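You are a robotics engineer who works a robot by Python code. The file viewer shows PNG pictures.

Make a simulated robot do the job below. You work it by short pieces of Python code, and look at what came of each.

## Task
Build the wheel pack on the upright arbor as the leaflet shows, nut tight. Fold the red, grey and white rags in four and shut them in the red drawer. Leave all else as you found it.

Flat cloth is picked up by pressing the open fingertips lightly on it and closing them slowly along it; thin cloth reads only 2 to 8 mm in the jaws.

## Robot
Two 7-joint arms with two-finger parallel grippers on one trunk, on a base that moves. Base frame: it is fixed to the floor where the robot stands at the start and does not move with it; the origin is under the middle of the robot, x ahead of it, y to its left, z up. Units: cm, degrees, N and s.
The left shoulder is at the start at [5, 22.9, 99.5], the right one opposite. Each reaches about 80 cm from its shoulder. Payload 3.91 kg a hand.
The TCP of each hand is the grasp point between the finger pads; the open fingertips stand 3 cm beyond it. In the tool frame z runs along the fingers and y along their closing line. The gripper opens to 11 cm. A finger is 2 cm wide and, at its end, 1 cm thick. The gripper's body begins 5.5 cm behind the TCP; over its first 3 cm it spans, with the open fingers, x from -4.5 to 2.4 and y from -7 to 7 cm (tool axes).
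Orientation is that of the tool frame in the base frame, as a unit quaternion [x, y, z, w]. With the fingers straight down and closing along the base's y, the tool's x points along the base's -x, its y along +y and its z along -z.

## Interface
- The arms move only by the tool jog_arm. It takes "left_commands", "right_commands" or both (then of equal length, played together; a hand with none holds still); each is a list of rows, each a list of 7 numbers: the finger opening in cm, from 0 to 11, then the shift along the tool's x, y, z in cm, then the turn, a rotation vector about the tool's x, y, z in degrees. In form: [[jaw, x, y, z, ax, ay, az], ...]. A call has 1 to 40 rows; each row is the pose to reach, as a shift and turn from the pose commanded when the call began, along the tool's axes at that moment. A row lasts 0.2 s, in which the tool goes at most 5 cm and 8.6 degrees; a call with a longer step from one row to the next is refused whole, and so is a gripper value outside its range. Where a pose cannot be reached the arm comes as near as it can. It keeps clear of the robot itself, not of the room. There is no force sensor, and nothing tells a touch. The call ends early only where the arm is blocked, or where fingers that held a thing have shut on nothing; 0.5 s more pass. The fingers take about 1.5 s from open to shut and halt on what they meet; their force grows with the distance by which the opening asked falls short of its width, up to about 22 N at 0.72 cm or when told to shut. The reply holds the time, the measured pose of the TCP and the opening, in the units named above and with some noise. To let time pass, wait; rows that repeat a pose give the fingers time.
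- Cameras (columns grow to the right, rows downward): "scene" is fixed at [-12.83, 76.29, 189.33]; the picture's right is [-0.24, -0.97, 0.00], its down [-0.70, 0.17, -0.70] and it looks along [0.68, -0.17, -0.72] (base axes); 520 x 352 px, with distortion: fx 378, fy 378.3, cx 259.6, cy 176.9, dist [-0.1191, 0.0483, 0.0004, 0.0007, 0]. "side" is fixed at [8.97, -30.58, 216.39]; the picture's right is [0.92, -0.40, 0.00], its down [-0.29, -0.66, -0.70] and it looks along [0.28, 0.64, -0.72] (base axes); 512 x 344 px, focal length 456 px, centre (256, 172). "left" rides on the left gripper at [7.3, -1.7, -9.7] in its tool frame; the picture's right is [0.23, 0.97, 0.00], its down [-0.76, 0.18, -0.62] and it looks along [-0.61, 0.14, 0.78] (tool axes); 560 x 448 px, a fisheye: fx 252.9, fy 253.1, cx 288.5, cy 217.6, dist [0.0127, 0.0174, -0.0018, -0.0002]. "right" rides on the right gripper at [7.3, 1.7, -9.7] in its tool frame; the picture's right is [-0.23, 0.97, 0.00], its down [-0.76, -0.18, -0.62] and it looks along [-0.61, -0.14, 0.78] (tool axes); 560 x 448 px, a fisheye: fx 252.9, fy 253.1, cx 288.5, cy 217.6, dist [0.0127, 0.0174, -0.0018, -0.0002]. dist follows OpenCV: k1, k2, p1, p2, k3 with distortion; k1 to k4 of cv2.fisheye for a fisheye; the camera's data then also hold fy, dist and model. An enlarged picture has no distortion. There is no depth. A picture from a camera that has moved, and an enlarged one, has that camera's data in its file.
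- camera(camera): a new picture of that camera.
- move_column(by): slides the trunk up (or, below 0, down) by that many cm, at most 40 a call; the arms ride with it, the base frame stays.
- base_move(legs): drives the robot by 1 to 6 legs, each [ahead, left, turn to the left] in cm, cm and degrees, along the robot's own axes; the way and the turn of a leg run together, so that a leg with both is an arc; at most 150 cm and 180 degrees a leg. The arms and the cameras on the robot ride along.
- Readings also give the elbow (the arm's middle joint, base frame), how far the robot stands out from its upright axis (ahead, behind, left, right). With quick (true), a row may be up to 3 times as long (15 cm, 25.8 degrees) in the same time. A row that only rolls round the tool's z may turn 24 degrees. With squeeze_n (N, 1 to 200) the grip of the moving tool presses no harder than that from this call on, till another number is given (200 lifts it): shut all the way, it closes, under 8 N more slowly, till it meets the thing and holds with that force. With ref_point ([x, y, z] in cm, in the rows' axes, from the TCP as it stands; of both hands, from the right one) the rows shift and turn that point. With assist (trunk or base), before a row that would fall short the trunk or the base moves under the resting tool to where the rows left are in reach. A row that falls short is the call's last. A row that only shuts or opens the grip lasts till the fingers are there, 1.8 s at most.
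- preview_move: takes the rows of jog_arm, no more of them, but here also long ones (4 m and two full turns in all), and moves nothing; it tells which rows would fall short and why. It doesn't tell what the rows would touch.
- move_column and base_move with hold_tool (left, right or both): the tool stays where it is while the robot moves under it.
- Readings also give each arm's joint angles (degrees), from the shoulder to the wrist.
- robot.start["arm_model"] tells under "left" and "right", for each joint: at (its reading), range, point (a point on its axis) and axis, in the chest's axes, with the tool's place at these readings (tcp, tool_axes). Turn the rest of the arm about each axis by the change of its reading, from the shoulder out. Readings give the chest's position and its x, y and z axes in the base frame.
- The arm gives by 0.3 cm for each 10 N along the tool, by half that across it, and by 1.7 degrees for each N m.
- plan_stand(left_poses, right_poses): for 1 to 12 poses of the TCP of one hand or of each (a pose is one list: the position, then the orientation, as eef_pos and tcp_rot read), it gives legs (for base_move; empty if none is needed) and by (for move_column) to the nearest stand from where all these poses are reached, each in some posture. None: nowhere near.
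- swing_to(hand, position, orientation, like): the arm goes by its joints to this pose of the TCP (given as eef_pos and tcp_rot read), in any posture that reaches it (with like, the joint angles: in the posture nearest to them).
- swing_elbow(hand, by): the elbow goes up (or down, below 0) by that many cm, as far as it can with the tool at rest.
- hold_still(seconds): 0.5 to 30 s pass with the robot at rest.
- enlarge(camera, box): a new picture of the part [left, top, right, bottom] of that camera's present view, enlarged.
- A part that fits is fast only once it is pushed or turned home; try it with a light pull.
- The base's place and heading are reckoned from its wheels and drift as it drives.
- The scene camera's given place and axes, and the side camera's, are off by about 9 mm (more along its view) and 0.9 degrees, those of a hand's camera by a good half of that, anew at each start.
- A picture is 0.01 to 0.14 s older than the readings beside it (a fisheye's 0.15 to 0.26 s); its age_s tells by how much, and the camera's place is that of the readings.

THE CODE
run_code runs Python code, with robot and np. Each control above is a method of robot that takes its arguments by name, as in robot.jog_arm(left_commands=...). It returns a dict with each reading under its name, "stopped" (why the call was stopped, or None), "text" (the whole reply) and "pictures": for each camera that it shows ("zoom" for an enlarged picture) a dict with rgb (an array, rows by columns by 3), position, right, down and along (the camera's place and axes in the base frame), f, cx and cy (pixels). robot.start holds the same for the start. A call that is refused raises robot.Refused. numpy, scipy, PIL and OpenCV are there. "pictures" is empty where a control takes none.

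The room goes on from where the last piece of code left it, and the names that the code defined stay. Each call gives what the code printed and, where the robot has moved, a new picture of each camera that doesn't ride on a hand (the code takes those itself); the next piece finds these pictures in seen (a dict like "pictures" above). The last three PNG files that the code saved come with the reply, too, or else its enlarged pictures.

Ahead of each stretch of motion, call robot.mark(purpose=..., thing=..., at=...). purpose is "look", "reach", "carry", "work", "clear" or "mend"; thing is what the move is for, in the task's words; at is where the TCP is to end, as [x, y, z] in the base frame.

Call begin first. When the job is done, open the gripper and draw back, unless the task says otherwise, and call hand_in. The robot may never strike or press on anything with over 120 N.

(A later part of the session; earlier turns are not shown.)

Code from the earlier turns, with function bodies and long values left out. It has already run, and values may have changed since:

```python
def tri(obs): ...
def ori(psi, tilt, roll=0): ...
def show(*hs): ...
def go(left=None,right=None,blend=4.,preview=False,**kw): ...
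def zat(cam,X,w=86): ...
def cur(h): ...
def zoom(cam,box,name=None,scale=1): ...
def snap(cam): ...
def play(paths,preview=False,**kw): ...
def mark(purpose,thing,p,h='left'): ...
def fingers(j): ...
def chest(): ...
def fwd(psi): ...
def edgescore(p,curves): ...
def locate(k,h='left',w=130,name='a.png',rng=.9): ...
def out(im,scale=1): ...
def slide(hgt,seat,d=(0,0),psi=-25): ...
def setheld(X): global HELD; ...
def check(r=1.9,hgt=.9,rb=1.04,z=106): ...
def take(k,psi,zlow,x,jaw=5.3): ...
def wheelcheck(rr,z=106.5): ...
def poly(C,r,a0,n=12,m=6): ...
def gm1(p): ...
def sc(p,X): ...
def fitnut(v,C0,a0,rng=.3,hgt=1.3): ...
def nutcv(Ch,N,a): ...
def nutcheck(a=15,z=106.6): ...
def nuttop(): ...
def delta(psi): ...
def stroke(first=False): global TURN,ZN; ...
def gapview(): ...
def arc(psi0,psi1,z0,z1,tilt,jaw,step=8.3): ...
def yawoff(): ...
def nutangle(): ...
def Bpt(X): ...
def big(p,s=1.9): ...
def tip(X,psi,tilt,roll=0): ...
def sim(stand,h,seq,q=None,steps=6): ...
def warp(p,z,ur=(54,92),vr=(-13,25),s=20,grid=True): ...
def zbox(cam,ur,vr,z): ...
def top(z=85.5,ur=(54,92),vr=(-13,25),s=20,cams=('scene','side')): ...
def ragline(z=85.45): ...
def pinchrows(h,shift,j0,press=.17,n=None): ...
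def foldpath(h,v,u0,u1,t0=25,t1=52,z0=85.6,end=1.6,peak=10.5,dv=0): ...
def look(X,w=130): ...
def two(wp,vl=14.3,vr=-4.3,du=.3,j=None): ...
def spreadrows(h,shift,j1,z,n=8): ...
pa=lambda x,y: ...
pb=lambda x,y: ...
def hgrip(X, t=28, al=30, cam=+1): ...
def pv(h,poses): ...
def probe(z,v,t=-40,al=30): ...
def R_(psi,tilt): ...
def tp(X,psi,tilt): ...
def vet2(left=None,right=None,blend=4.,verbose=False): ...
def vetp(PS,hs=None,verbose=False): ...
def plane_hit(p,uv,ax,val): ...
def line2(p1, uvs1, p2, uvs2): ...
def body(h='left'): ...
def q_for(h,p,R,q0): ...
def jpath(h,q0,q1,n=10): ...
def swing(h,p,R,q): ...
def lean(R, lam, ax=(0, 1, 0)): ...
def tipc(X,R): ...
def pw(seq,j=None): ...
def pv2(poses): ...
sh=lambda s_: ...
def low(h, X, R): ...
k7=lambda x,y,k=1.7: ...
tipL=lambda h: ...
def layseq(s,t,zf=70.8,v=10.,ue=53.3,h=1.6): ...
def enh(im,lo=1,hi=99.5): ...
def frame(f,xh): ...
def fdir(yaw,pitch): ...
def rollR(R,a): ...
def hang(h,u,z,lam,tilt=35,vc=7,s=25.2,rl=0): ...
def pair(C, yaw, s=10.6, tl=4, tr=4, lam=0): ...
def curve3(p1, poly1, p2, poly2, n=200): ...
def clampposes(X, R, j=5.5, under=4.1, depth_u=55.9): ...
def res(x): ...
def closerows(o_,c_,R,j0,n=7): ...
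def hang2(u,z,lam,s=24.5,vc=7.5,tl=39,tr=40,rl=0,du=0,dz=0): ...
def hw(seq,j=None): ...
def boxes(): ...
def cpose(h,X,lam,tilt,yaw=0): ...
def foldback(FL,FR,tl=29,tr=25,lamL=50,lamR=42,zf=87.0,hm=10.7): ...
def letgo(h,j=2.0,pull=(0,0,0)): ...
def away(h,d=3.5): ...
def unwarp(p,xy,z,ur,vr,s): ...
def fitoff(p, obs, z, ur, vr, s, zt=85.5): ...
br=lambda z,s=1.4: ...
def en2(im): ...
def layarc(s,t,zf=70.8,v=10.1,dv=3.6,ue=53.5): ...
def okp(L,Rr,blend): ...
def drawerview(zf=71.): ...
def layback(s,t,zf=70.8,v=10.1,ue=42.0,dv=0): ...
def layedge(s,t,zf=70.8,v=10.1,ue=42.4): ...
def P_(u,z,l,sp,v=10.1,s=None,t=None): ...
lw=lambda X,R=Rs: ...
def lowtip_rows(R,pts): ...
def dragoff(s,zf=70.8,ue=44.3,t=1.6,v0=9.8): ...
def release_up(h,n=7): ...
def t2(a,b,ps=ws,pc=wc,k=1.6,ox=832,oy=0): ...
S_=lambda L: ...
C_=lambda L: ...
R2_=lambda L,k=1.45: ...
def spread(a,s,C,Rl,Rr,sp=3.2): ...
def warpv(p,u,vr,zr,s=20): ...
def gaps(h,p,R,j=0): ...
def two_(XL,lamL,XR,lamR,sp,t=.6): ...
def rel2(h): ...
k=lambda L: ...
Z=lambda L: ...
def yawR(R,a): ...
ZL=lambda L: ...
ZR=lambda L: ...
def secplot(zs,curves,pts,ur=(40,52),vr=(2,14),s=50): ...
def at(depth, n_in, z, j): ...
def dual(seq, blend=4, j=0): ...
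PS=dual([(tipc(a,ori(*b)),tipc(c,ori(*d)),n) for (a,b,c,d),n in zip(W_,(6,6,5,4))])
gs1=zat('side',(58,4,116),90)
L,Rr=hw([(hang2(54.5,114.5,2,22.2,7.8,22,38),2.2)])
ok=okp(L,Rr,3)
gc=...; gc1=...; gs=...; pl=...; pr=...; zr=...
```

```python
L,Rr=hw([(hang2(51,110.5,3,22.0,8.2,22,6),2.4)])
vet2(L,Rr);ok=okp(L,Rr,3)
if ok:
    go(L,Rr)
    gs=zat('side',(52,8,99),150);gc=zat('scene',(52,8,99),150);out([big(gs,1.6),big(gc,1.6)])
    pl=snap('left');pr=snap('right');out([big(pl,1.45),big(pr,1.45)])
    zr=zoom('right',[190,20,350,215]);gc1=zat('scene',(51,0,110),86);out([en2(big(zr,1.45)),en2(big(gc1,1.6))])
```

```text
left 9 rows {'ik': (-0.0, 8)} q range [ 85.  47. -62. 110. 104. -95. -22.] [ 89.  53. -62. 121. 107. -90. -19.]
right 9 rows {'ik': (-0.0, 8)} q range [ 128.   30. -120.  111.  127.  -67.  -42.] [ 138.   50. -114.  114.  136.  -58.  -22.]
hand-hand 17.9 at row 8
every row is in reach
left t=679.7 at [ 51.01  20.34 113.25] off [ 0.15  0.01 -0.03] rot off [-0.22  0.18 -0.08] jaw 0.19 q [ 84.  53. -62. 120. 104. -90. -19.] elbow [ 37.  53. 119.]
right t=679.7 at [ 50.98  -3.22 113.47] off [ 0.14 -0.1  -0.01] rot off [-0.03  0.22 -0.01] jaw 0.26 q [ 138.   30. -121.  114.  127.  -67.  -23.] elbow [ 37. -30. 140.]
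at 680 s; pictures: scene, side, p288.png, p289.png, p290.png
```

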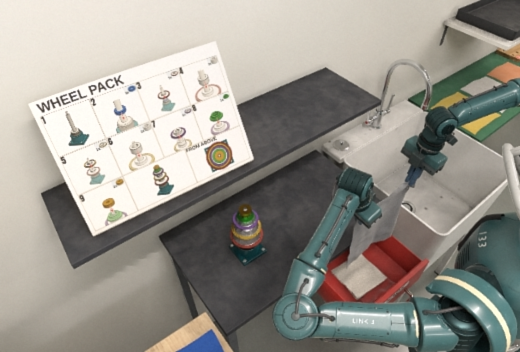

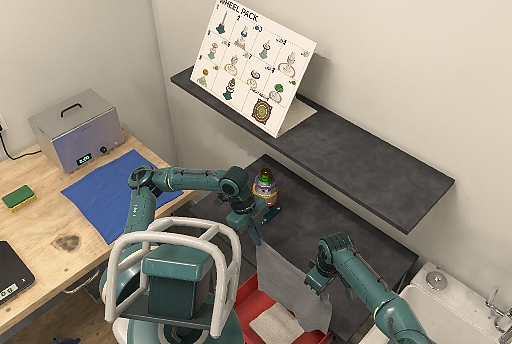

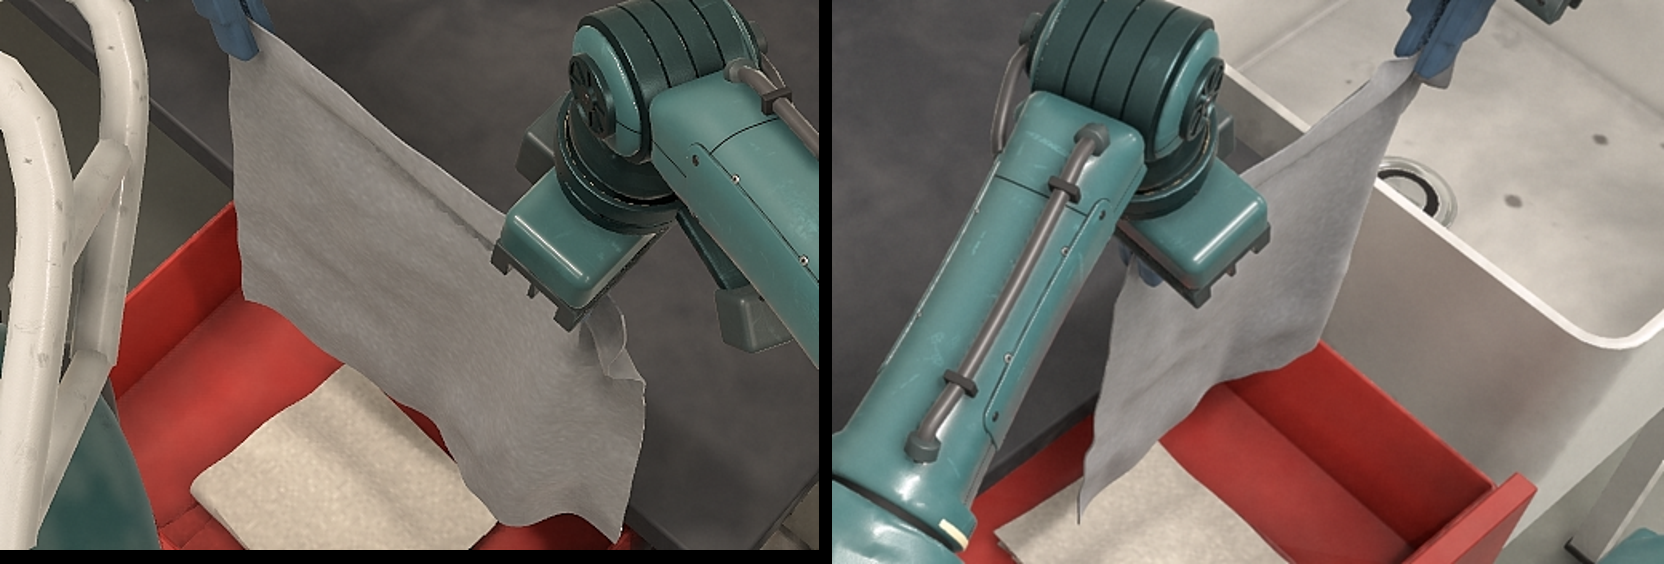

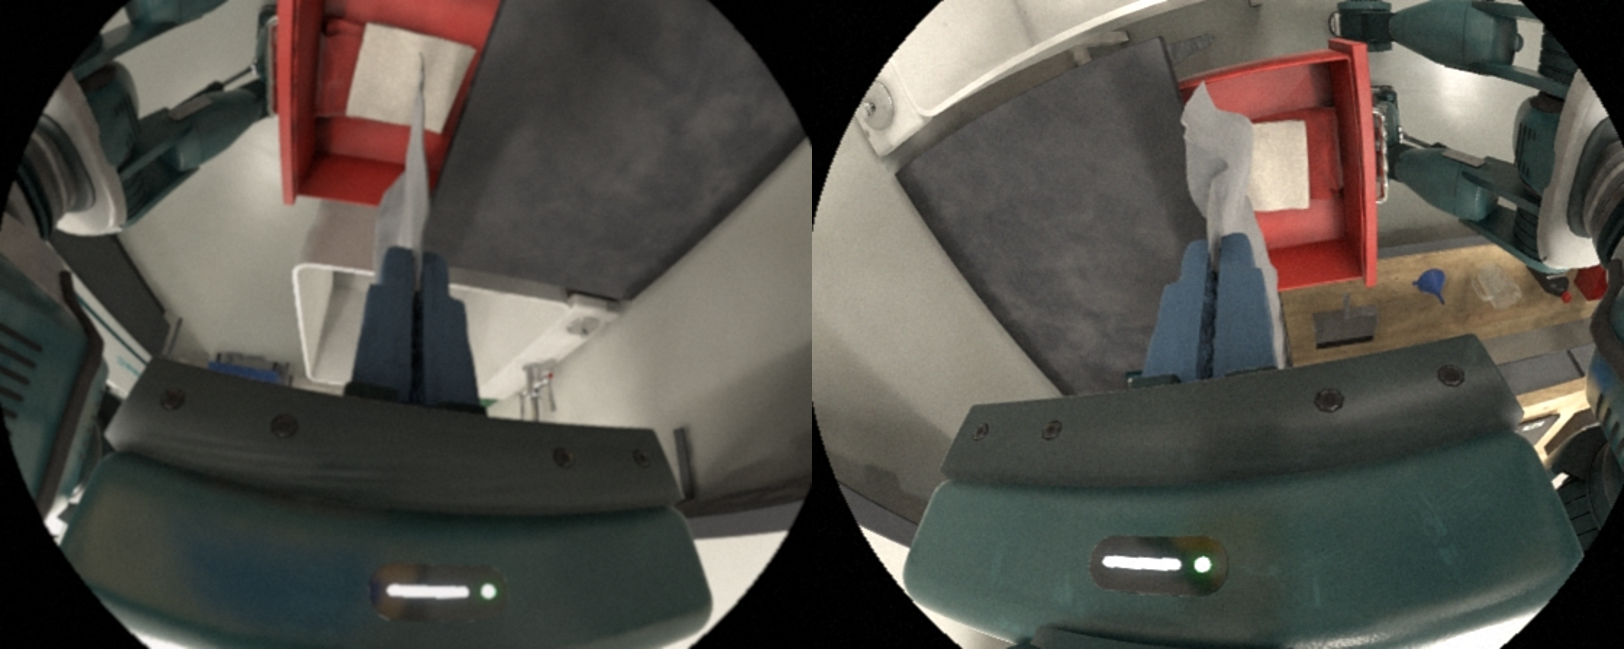

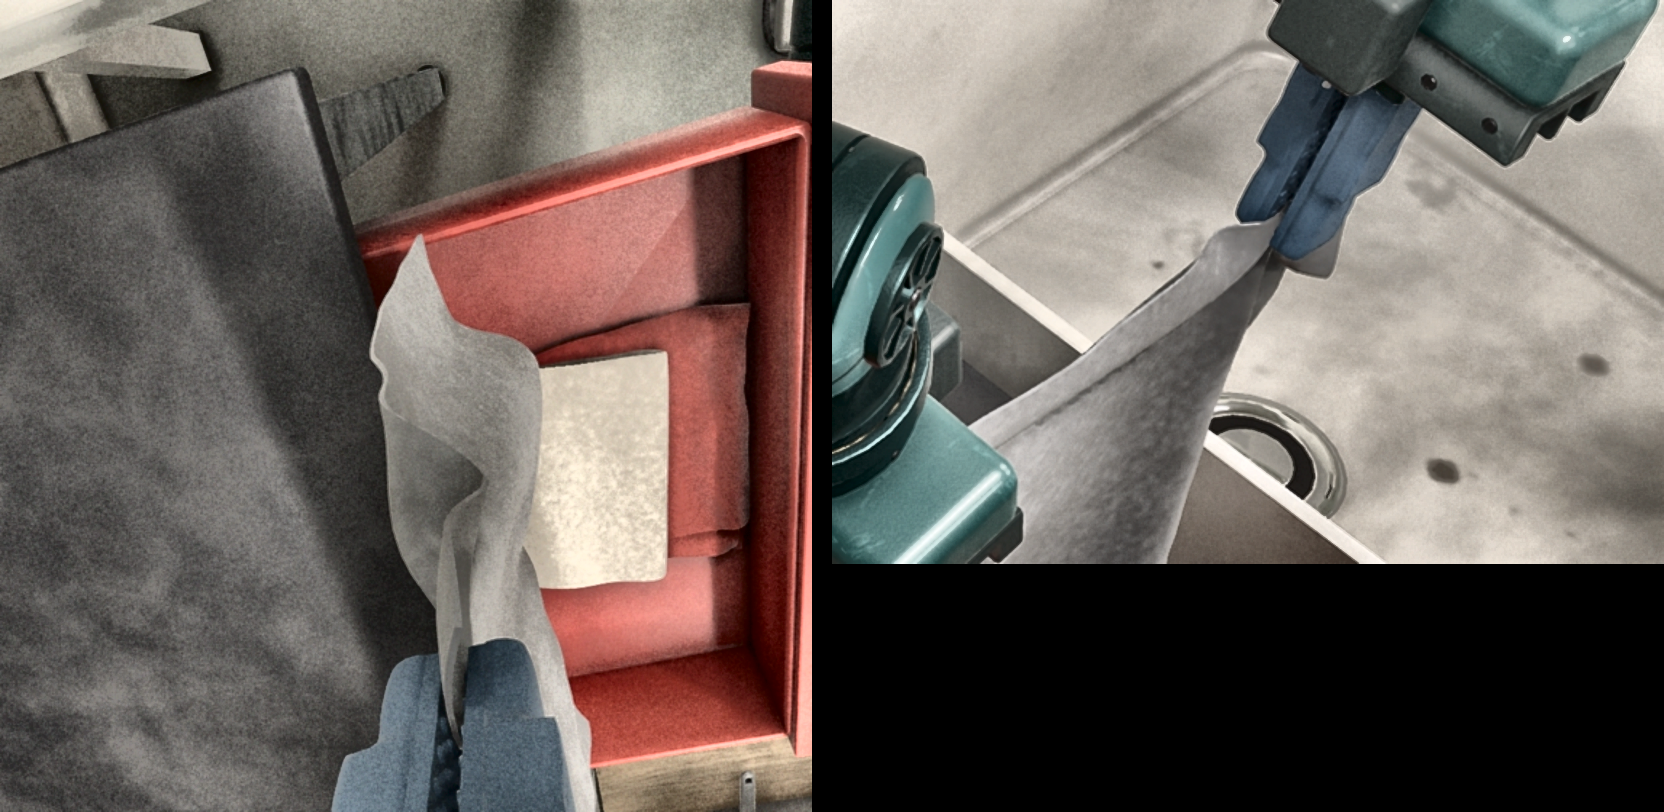

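```python
L,Rr=hw([(hang2(52.5,107.8,6,21.9,8.2,22,7),2.0),(hang2(64,105,14,21.9,8.1,19,7),2.4),(hang2(72,100,24,21.9,8.0,16,8),2.4),(hang2(81,94.3,33,21.9,7.9,14,8),2.2)])
vet2(L,Rr,blend=3);ok=okp(L,Rr,3)
if ok:
    go(L,Rr,blend=3)
    ps=top(85.5,(54,90),(-12,26),21)
    pl=snap('left');pr=snap('right');out([big(pl,1.45),big(pr,1.45)])
```

```text
left 16 rows {'ik': (-0.0, 15), 'arbor': (3.3, 15)} q range [ 73.  29. -76.  70.  63. -89. -50.] [ 83.  53. -62. 121. 102. -56. -20.]
right 16 rows {'ik': (-0.0, 15)} q range [ 105.   12. -134.   67.   96.  -64.  -32.] [ 138.   29. -122.  115.  125.  -33.  -22.]
hand-hand 16.7 at row 15
every row is in reach
left t=684.1 at [79.51 19.54 96.76] off [ 0.1  -0.04  0.02] rot off [-0.07  0.08 -0.02] jaw 0.19 q [ 73.  28. -75.  70.  63. -57. -51.] elbow [ 44.  43. 112.]
right t=684.1 at [79.48 -3.43 96.72] off [ 0.1   0.03 -0.07] rot off [ 0.06 -0.06  0.29] jaw 0.26 q [  99.   16. -123.   67.   86.  -39.  -33.] elbow [ 47. -23. 124.]
at 684 s; pictures: scene, side, p291.png, p292.png
```

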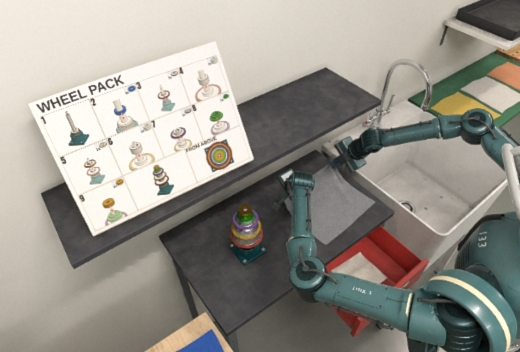

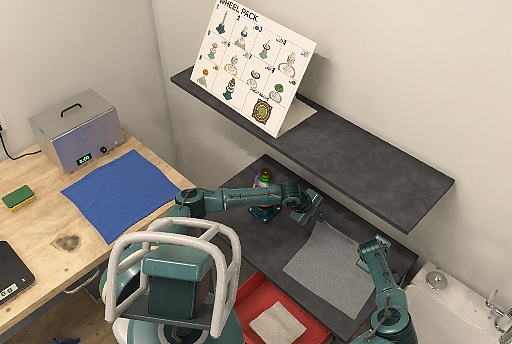

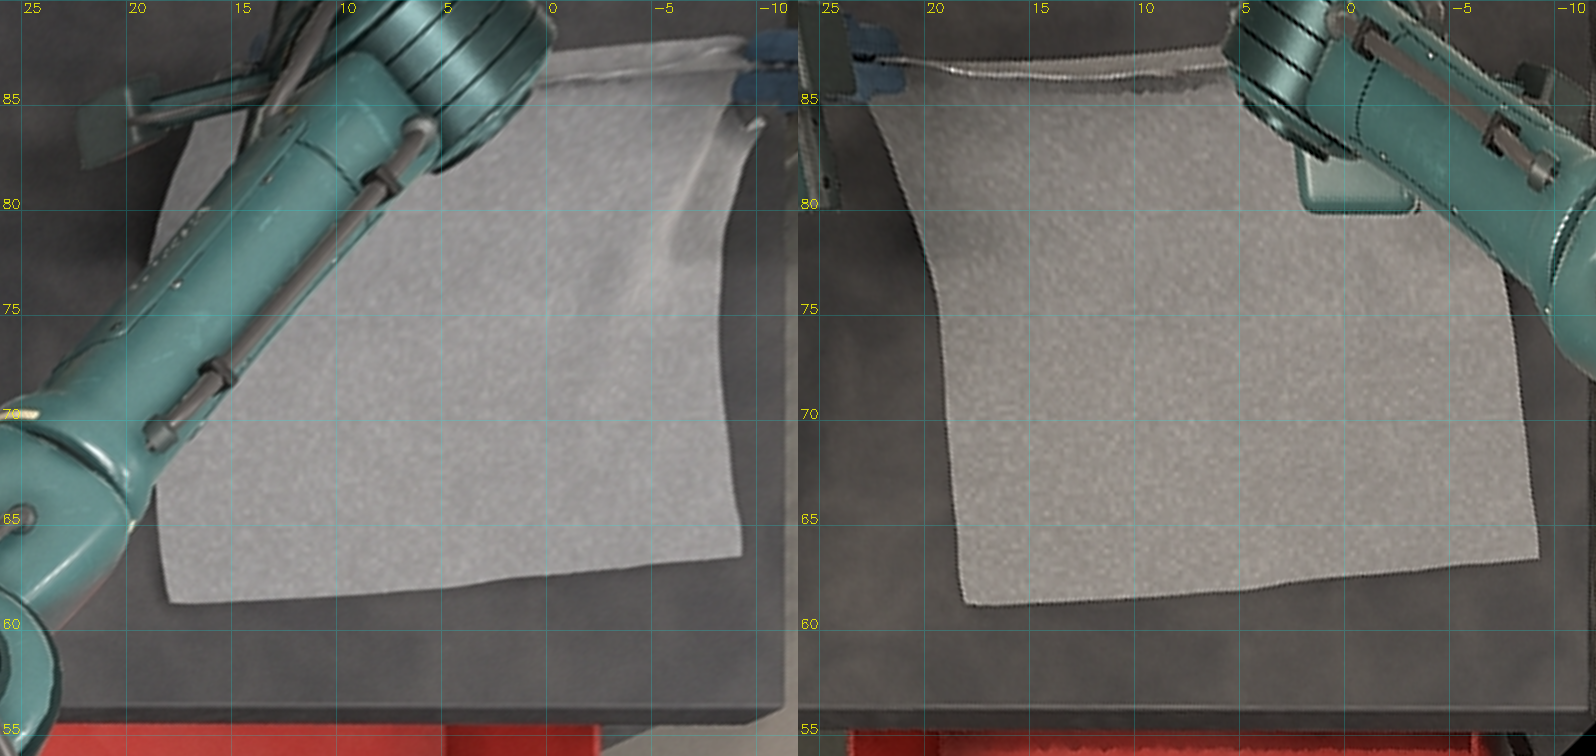

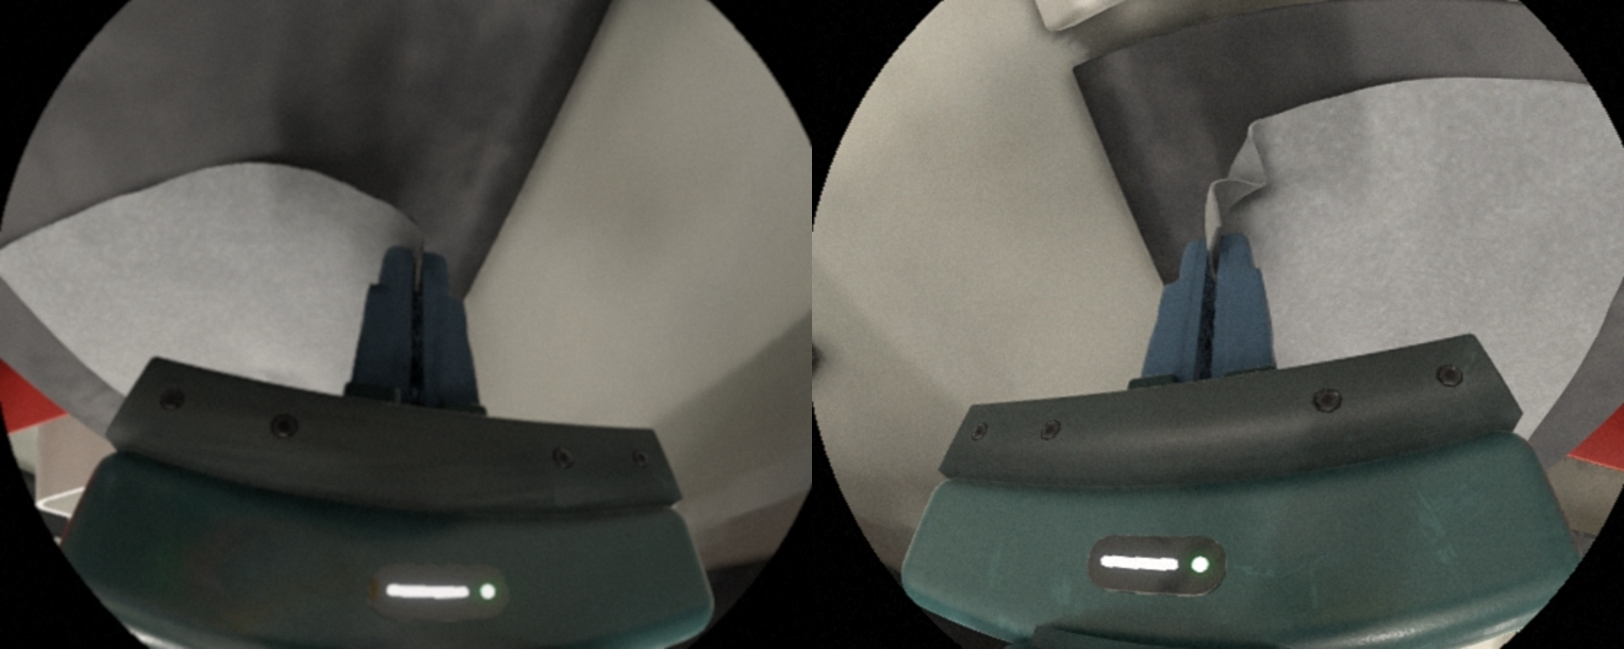

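```python
BL=np.array([61.25,18.05]);BR=np.array([63.45,-9.25]);e_=(BL-BR)/np.linalg.norm(BL-BR);d_=np.array([e_[1],-e_[0]]);yaw=np.degrees(np.arctan2(d_[1],d_[0]))
FL=BL+1.8*d_-1.65*e_;FR=BR+2.9*d_+4.1*e_;print(FL,FR,yaw,np.linalg.norm(FL-FR))
L=[];Rr=[]
for s,hh,f,sp in((13.5,10.7,0,2.4),(7,8.5,.4,2.4),(2.2,4,.8,1.8),(0,1.5,1,1.1)):
    L.append((*cpose('left',np.r_[FL+s*d_,85.5+hh],30+20*f,14+10*min(1,f*1.5),yaw),0,sp))
    Rr.append((*cpose('right',np.r_[FR+(s-.6*(1-f))*d_,85.5+hh-1.0*(1-f)],30+12*f,8,yaw),0,sp))
vet2(L,Rr,blend=3);ok=okp(L,Rr,3)
```

```text
[63.18 16.55] [66.01 -4.93] 4.607286100801536 21.666442619323114
left 14 rows {'ik': (-0.0, 13), 'table': (3.2, 13), 'table.f': (0.4, 13)} q range [ 45.  30. -78.  73.   7. -64. -47.] [ 73.  48. -75. 115.  61. -48.  -7.]
right 14 rows {'ik': (-0.0, 13), 'table.f': (0.7, 13)} q range [  94.   17. -129.   68.   26.  -47.  -38.] [ 106.   33. -121.  109.   89.  -37.   16.]
hand-hand 16.6 at row 2
every row is in reach
at 684 s; pictures: scene, side
```

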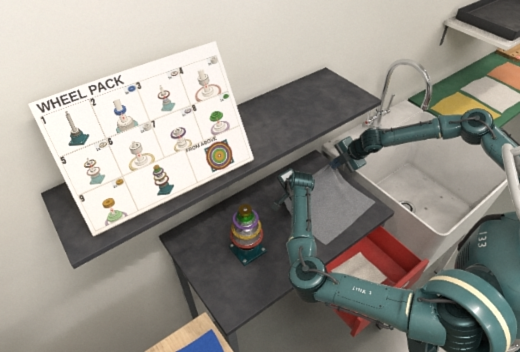

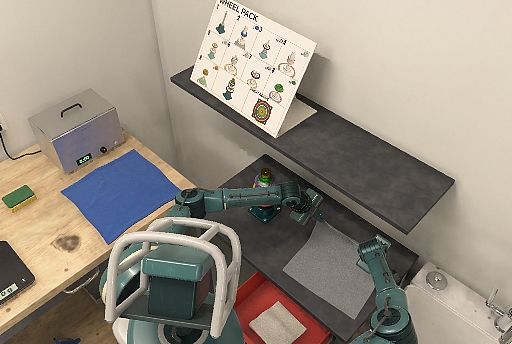

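```python
mark('work','grey rag',L[-1][0],'left')
go(L,Rr,blend=3)
ps=top(85.7,(54,90),(-12,26),21)
pl=snap('left');pr=snap('right');out([big(pl,1.45),big(pr,1.45)])
out([en2(warp(pl,85.6,(56,80),(4,26),34)),en2(warp(pr,85.6,(56,80),(-12,10),34))])
```

```text
left t=687.4 at [61.05 17.55 88.8 ] off [ 0.07 -0.05  0.04] rot off [ 0.12 -0.08 -0.28] jaw 0.19 q [ 45.  48. -78. 116.   7. -48.  -7.] elbow [ 33.  51. 104.]
right t=687.4 at [64.14 -5.51 89.21] off [0.08 0.   0.  ] rot off [0.2  0.07 0.04] jaw 0.26 q [  91.   34. -123.  109.   27.  -48.   12.] elbow [ 44. -32. 119.]
at 688 s; pictures: scene, side, p293.png, p294.png, p295.png
```

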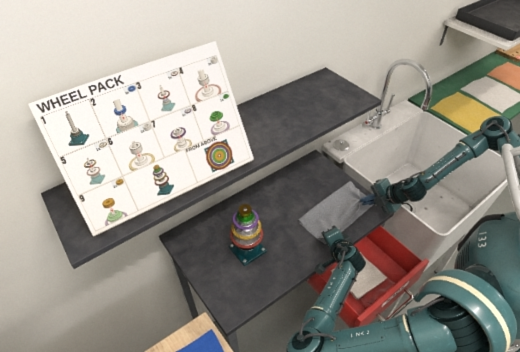

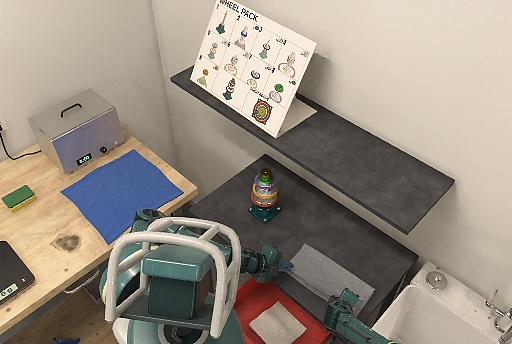

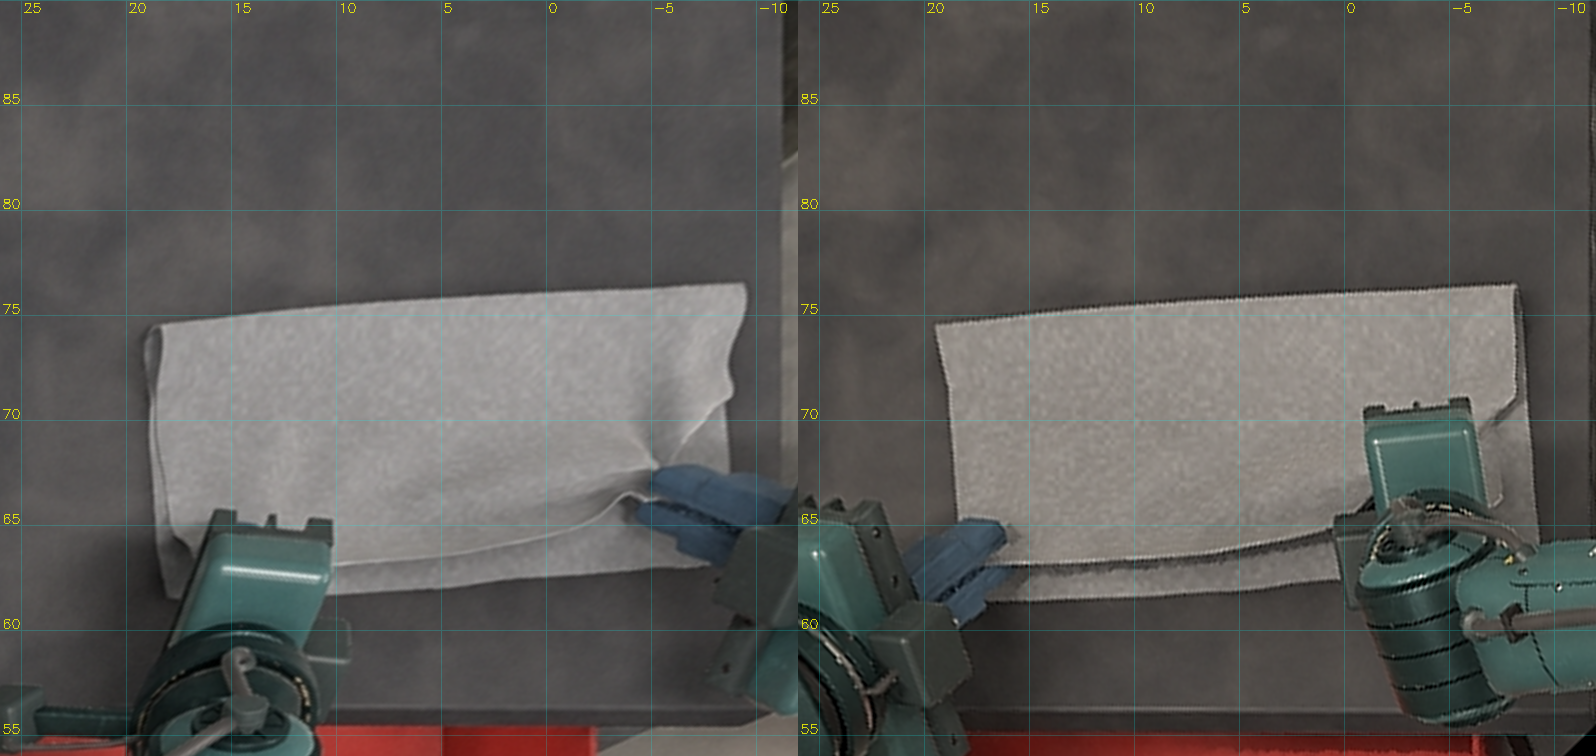

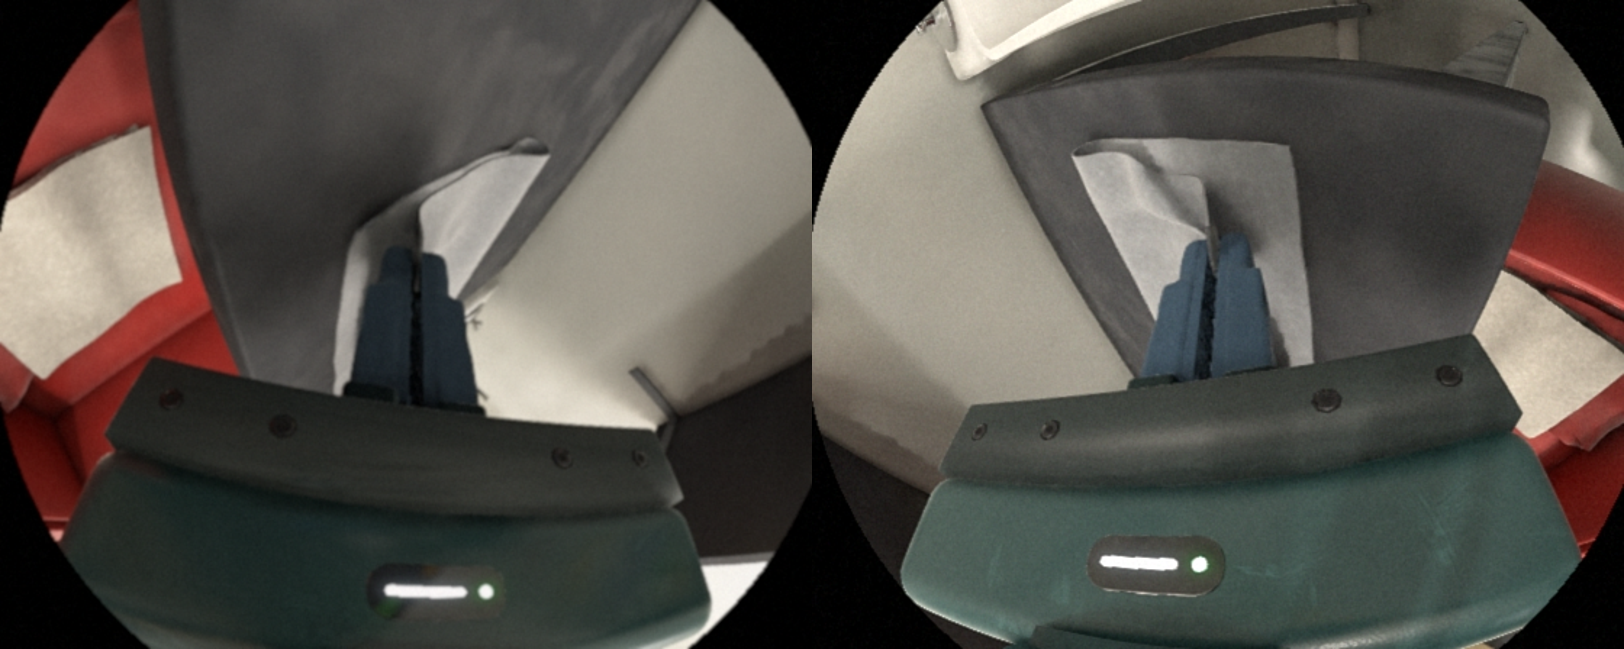

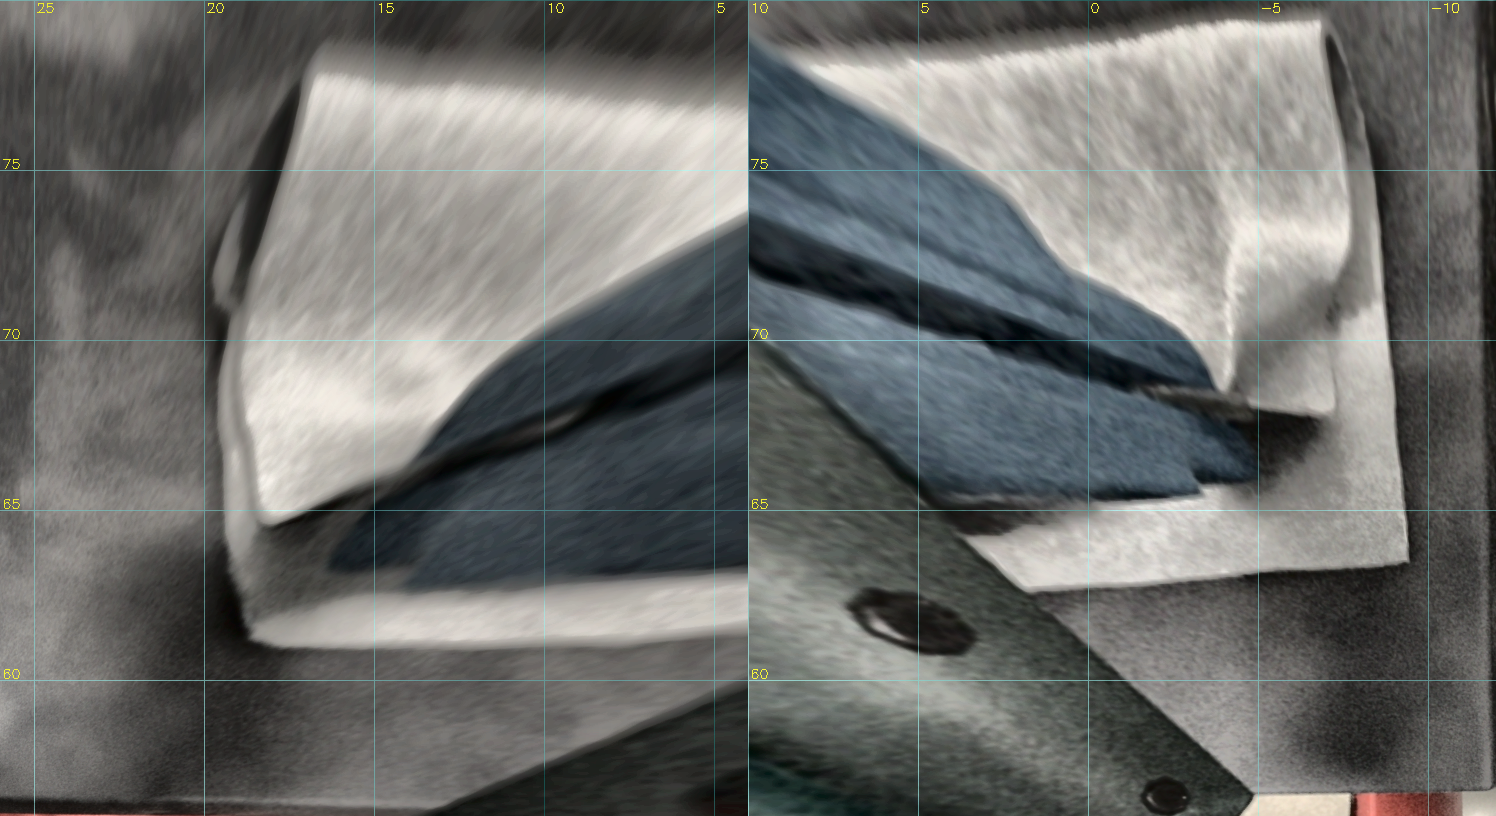

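```python
PS={}
for h,dd in(('left',3.6),('right',5.0)):
    r_=letgo(h,2.0)[:2];p,R,j=r_[-1];b_=-R[:,2]*[1,1,.35];b_/=np.linalg.norm(b_)
    r_+=[(p+b_*dd*a+[0,0,up],R,2.2) for a,up in((.08,0),(.25,0),(.5,.05),(.78,.3),(1.0,1.0),(1.12,2.0))]
    PS[h]=r_
vetp(PS)
mark('clear','grey rag',PS['left'][-1][0],'left')
play(PS);show('left','right')
ps=top(85.7,(54,90),(-12,26),21)
pl=snap('left');pr=snap('right');out([big(pl,1.45),big(pr,1.45)])
```

```text
left 8 rows {'ik': (-0.0, 7), 'table': (3.2, 0), 'table.f': (0.2, 0)} q range [ 45.  48. -78. 115.   7. -52.  -8.] [ 46.  55. -77. 126.   9. -48.  -7.]
right 8 rows {'ik': (-0.0, 7), 'table.f': (0.5, 0)} q range [  91.   34. -124.  108.   27.  -55.   11.] [  97.   41. -123.  123.   29.  -48.   13.]
hand-hand 18.3 at row 0
left t=689.6 at [58.16 19.4  92.45] off [0.13 0.07 0.01] rot off [ 0.2   0.02 -0.19] jaw 2.16 q [ 46.  55. -77. 126.   9. -52.  -7.] elbow [ 32.  54. 107.]
right t=689.6 at [59.76 -6.95 93.76] off [ 0.05 -0.01 -0.04] rot off [ 0.09 -0.03  0.09] jaw 2.23 q [  97.   41. -124.  123.   29.  -55.   12.] elbow [ 42. -35. 122.]
at 690 s; pictures: scene, side, p296.png, p297.png
```

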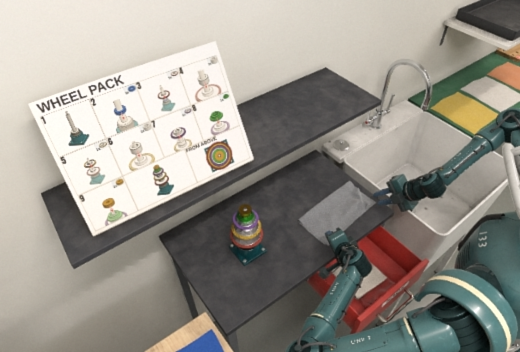

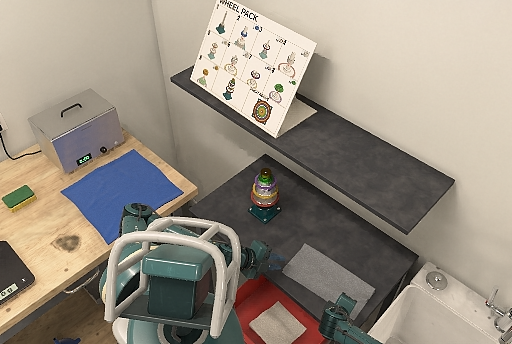

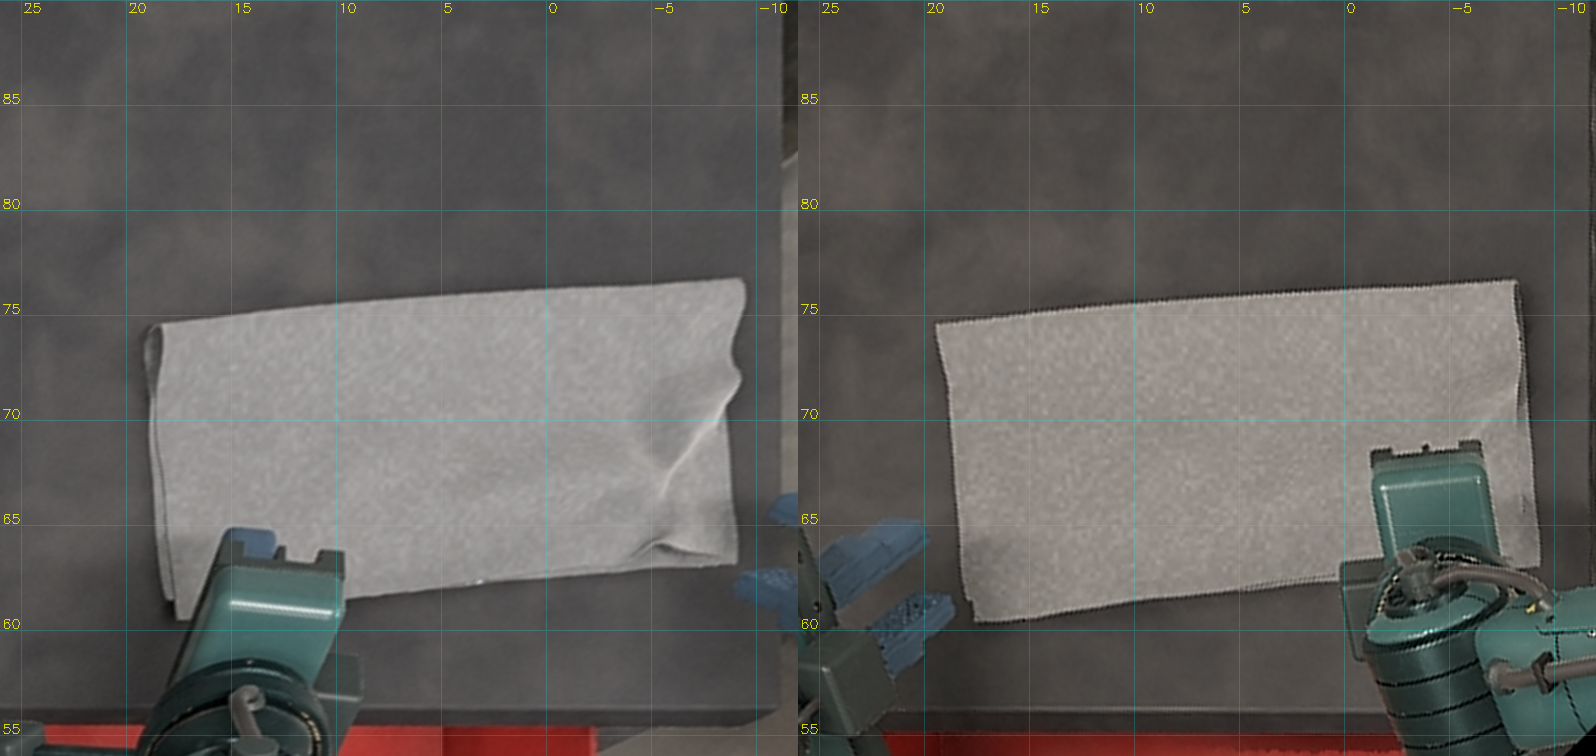

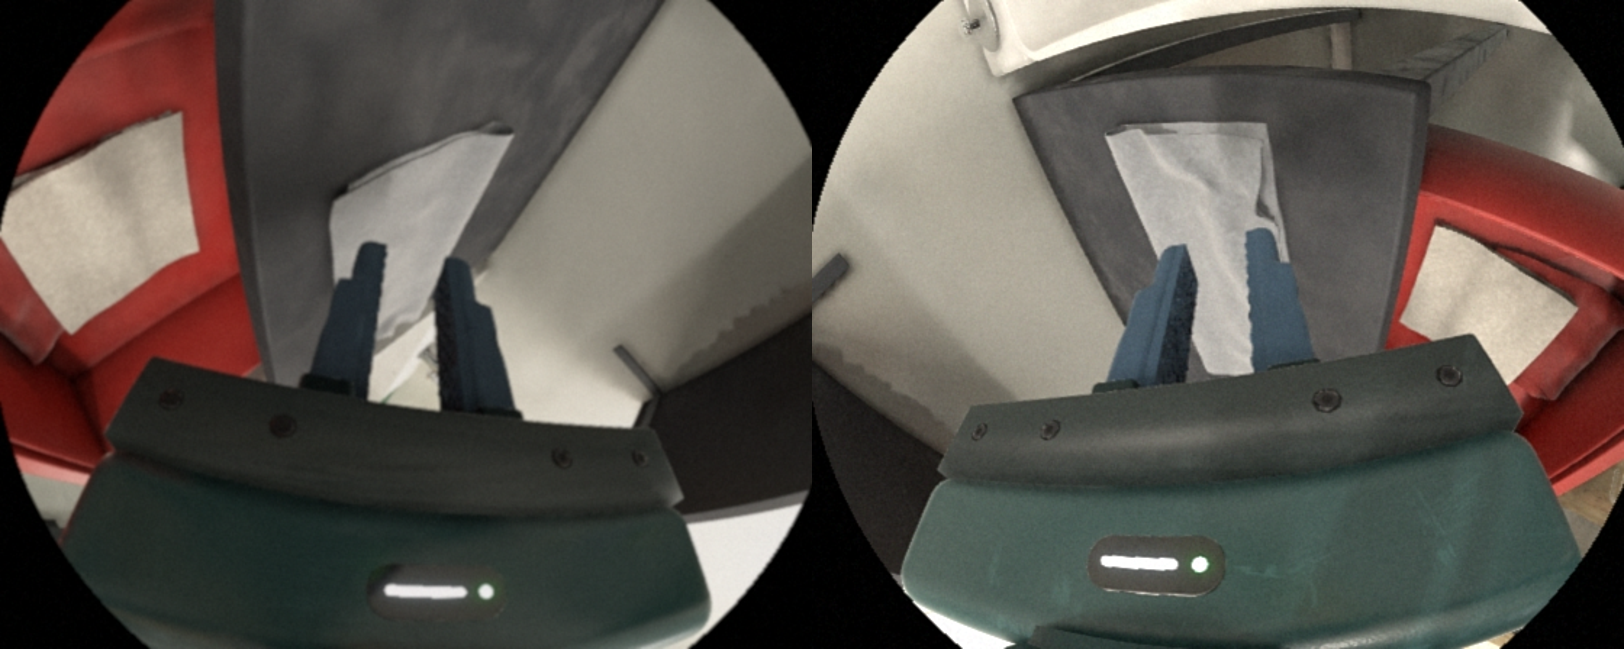

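```python
Cg=np.array([68.9,4.9]);R_=ori(4.9,7)
pd,_=low('left',(*Cg,85.33),R_),None
pd=low('left',(*Cg,85.33),R_);pd=pd[0] if isinstance(pd,tuple) else pd
print(pd)
L=[(pd+[-4,5,7],ori(-25,20),7,3.5),(pd+[0,0,3.0],R_,10.4,3),(pd+[0,0,.7],R_,10.4,1.2)]
Rr=[(*tipc((52,-3.5,91),lean(ori(90,4),52)),3,2.5),(*tipc((49,.5,88.5),lean(ori(90,1.6),56)),4,2)]
vet2(L,Rr,blend=3);ok=okp(L,Rr,3)
```

```text
[68.54  4.87 88.43]
left 22 rows {'ik': (-0.0, 21), 'table.f': (0.7, 21)} q range [ 46.  -3. -76.  56.  10. -97.  -6.] [ 60.  54. -55. 126.  43. -54.  52.]
right 22 rows {'ik': (-0.0, 21)} q range [  74.   14. -125.  123.    7. -108.   13.] [  97.   41. -123.  136.   28.  -56.   36.]
hand-hand 9.1 at row 16
every row is in reach
at 690 s; pictures: scene, side
```

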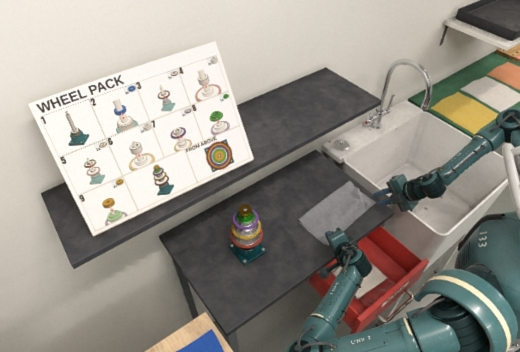

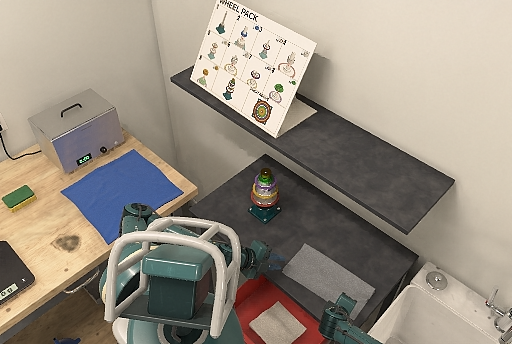

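```python
L[-1]=(pd+[0,0,.1],R_,10.4,1.0)
mark('reach','grey rag',pd,'left')
go(L,Rr,blend=3)
ps=top(85.7,(54,90),(-12,26),21)
```

```text
left t=694.7 at [68.61  4.87 88.6 ] off [ 0.08 -0.    0.07] rot off [0.19 0.09 0.09] jaw 10.39 q [ 59.  -4. -56.  55.  38. -93.  52.] elbow [ 44.  26. 105.]
right t=694.7 at [46.51  0.38 90.18] off [-0.01 -0.04  0.  ] rot off [-0.2   0.09  0.27] jaw 3.94 q [  74.   15. -125.  131.    7. -107.   36.] elbow [ 46. -23. 111.]
at 695 s; pictures: scene, side, p298.png
```

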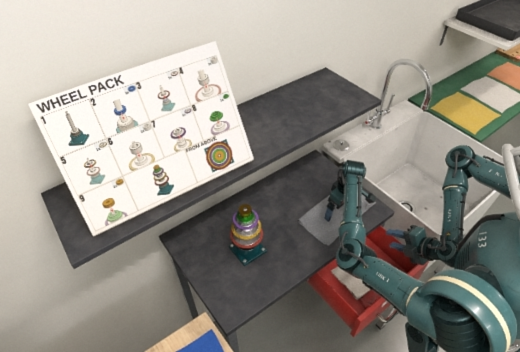

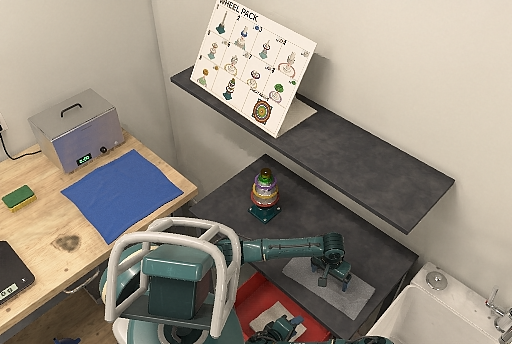

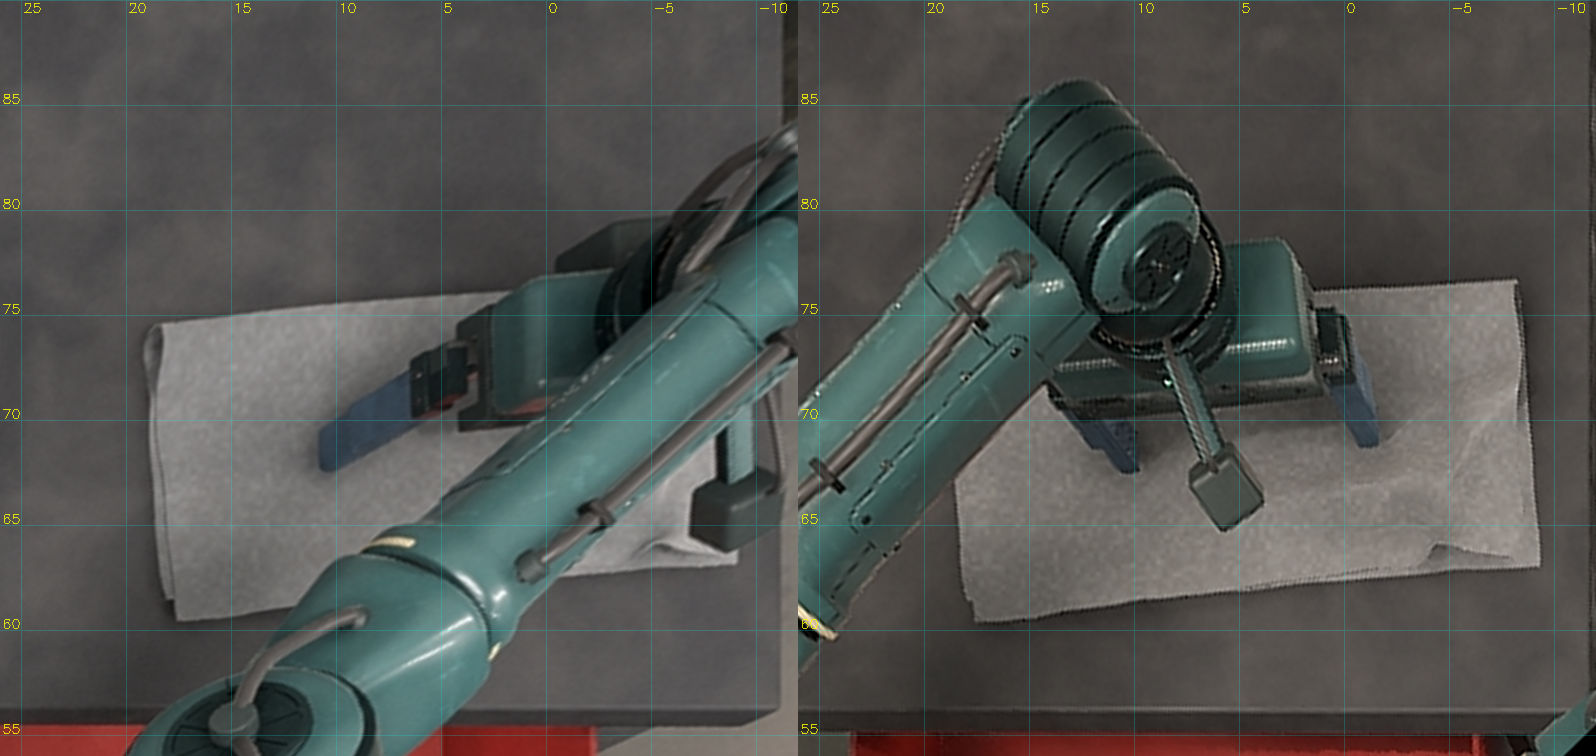

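```python
def lowp(X,R):
    q=low('left',X,R);return q[0] if isinstance(q,tuple) else q
Ce=np.array([67.4,10.1]);rows=[(lowp((*Cg,85.28),R_)+[0,.11,0],R_,10.4)]
N=20
for k_ in range(1,N+1):
    x=k_/N;r=.15;vv=1/(1-r);a=vv*x*x/(2*r) if x<r else(1-vv*(1-x)**2/(2*r) if x>1-r else vv*(x-r/2))
    Rk=ori(4.9-94.9*a,7);rows.append((lowp((*(Cg+[0,.11]+(Ce-Cg-[0,.11])*a),85.28),Rk),Rk,10.4))
vetp({'left':rows,'right':[(*cur('right'),4)]*len(rows)},['left']);play({'left':rows},preview=True)
mark('work','grey rag',rows[-1][0],'left')
play({'left':rows});show('left')
ps=top(85.7,(50,86),(-9,29),21)
```

```text
left 21 rows {'ik': (-0.0, 20), 'table.f': (0.0, 0)} q range [ 58.  -3. -63.  55.  38. -92. -43.] [ 61.  11. -56.  65.  61. -89.  52.]
hand-hand 9.0 at row 0
every row is in reach
left t=699.4 at [67.49 10.41 88.57] off [ 0.09 -0.05  0.19] rot off [-0.03  0.11 -0.05] jaw 10.39 q [ 61.  11. -63.  64.  61. -89. -44.] elbow [ 45.  34. 106.]
at 699 s; pictures: scene, side, p299.png
```

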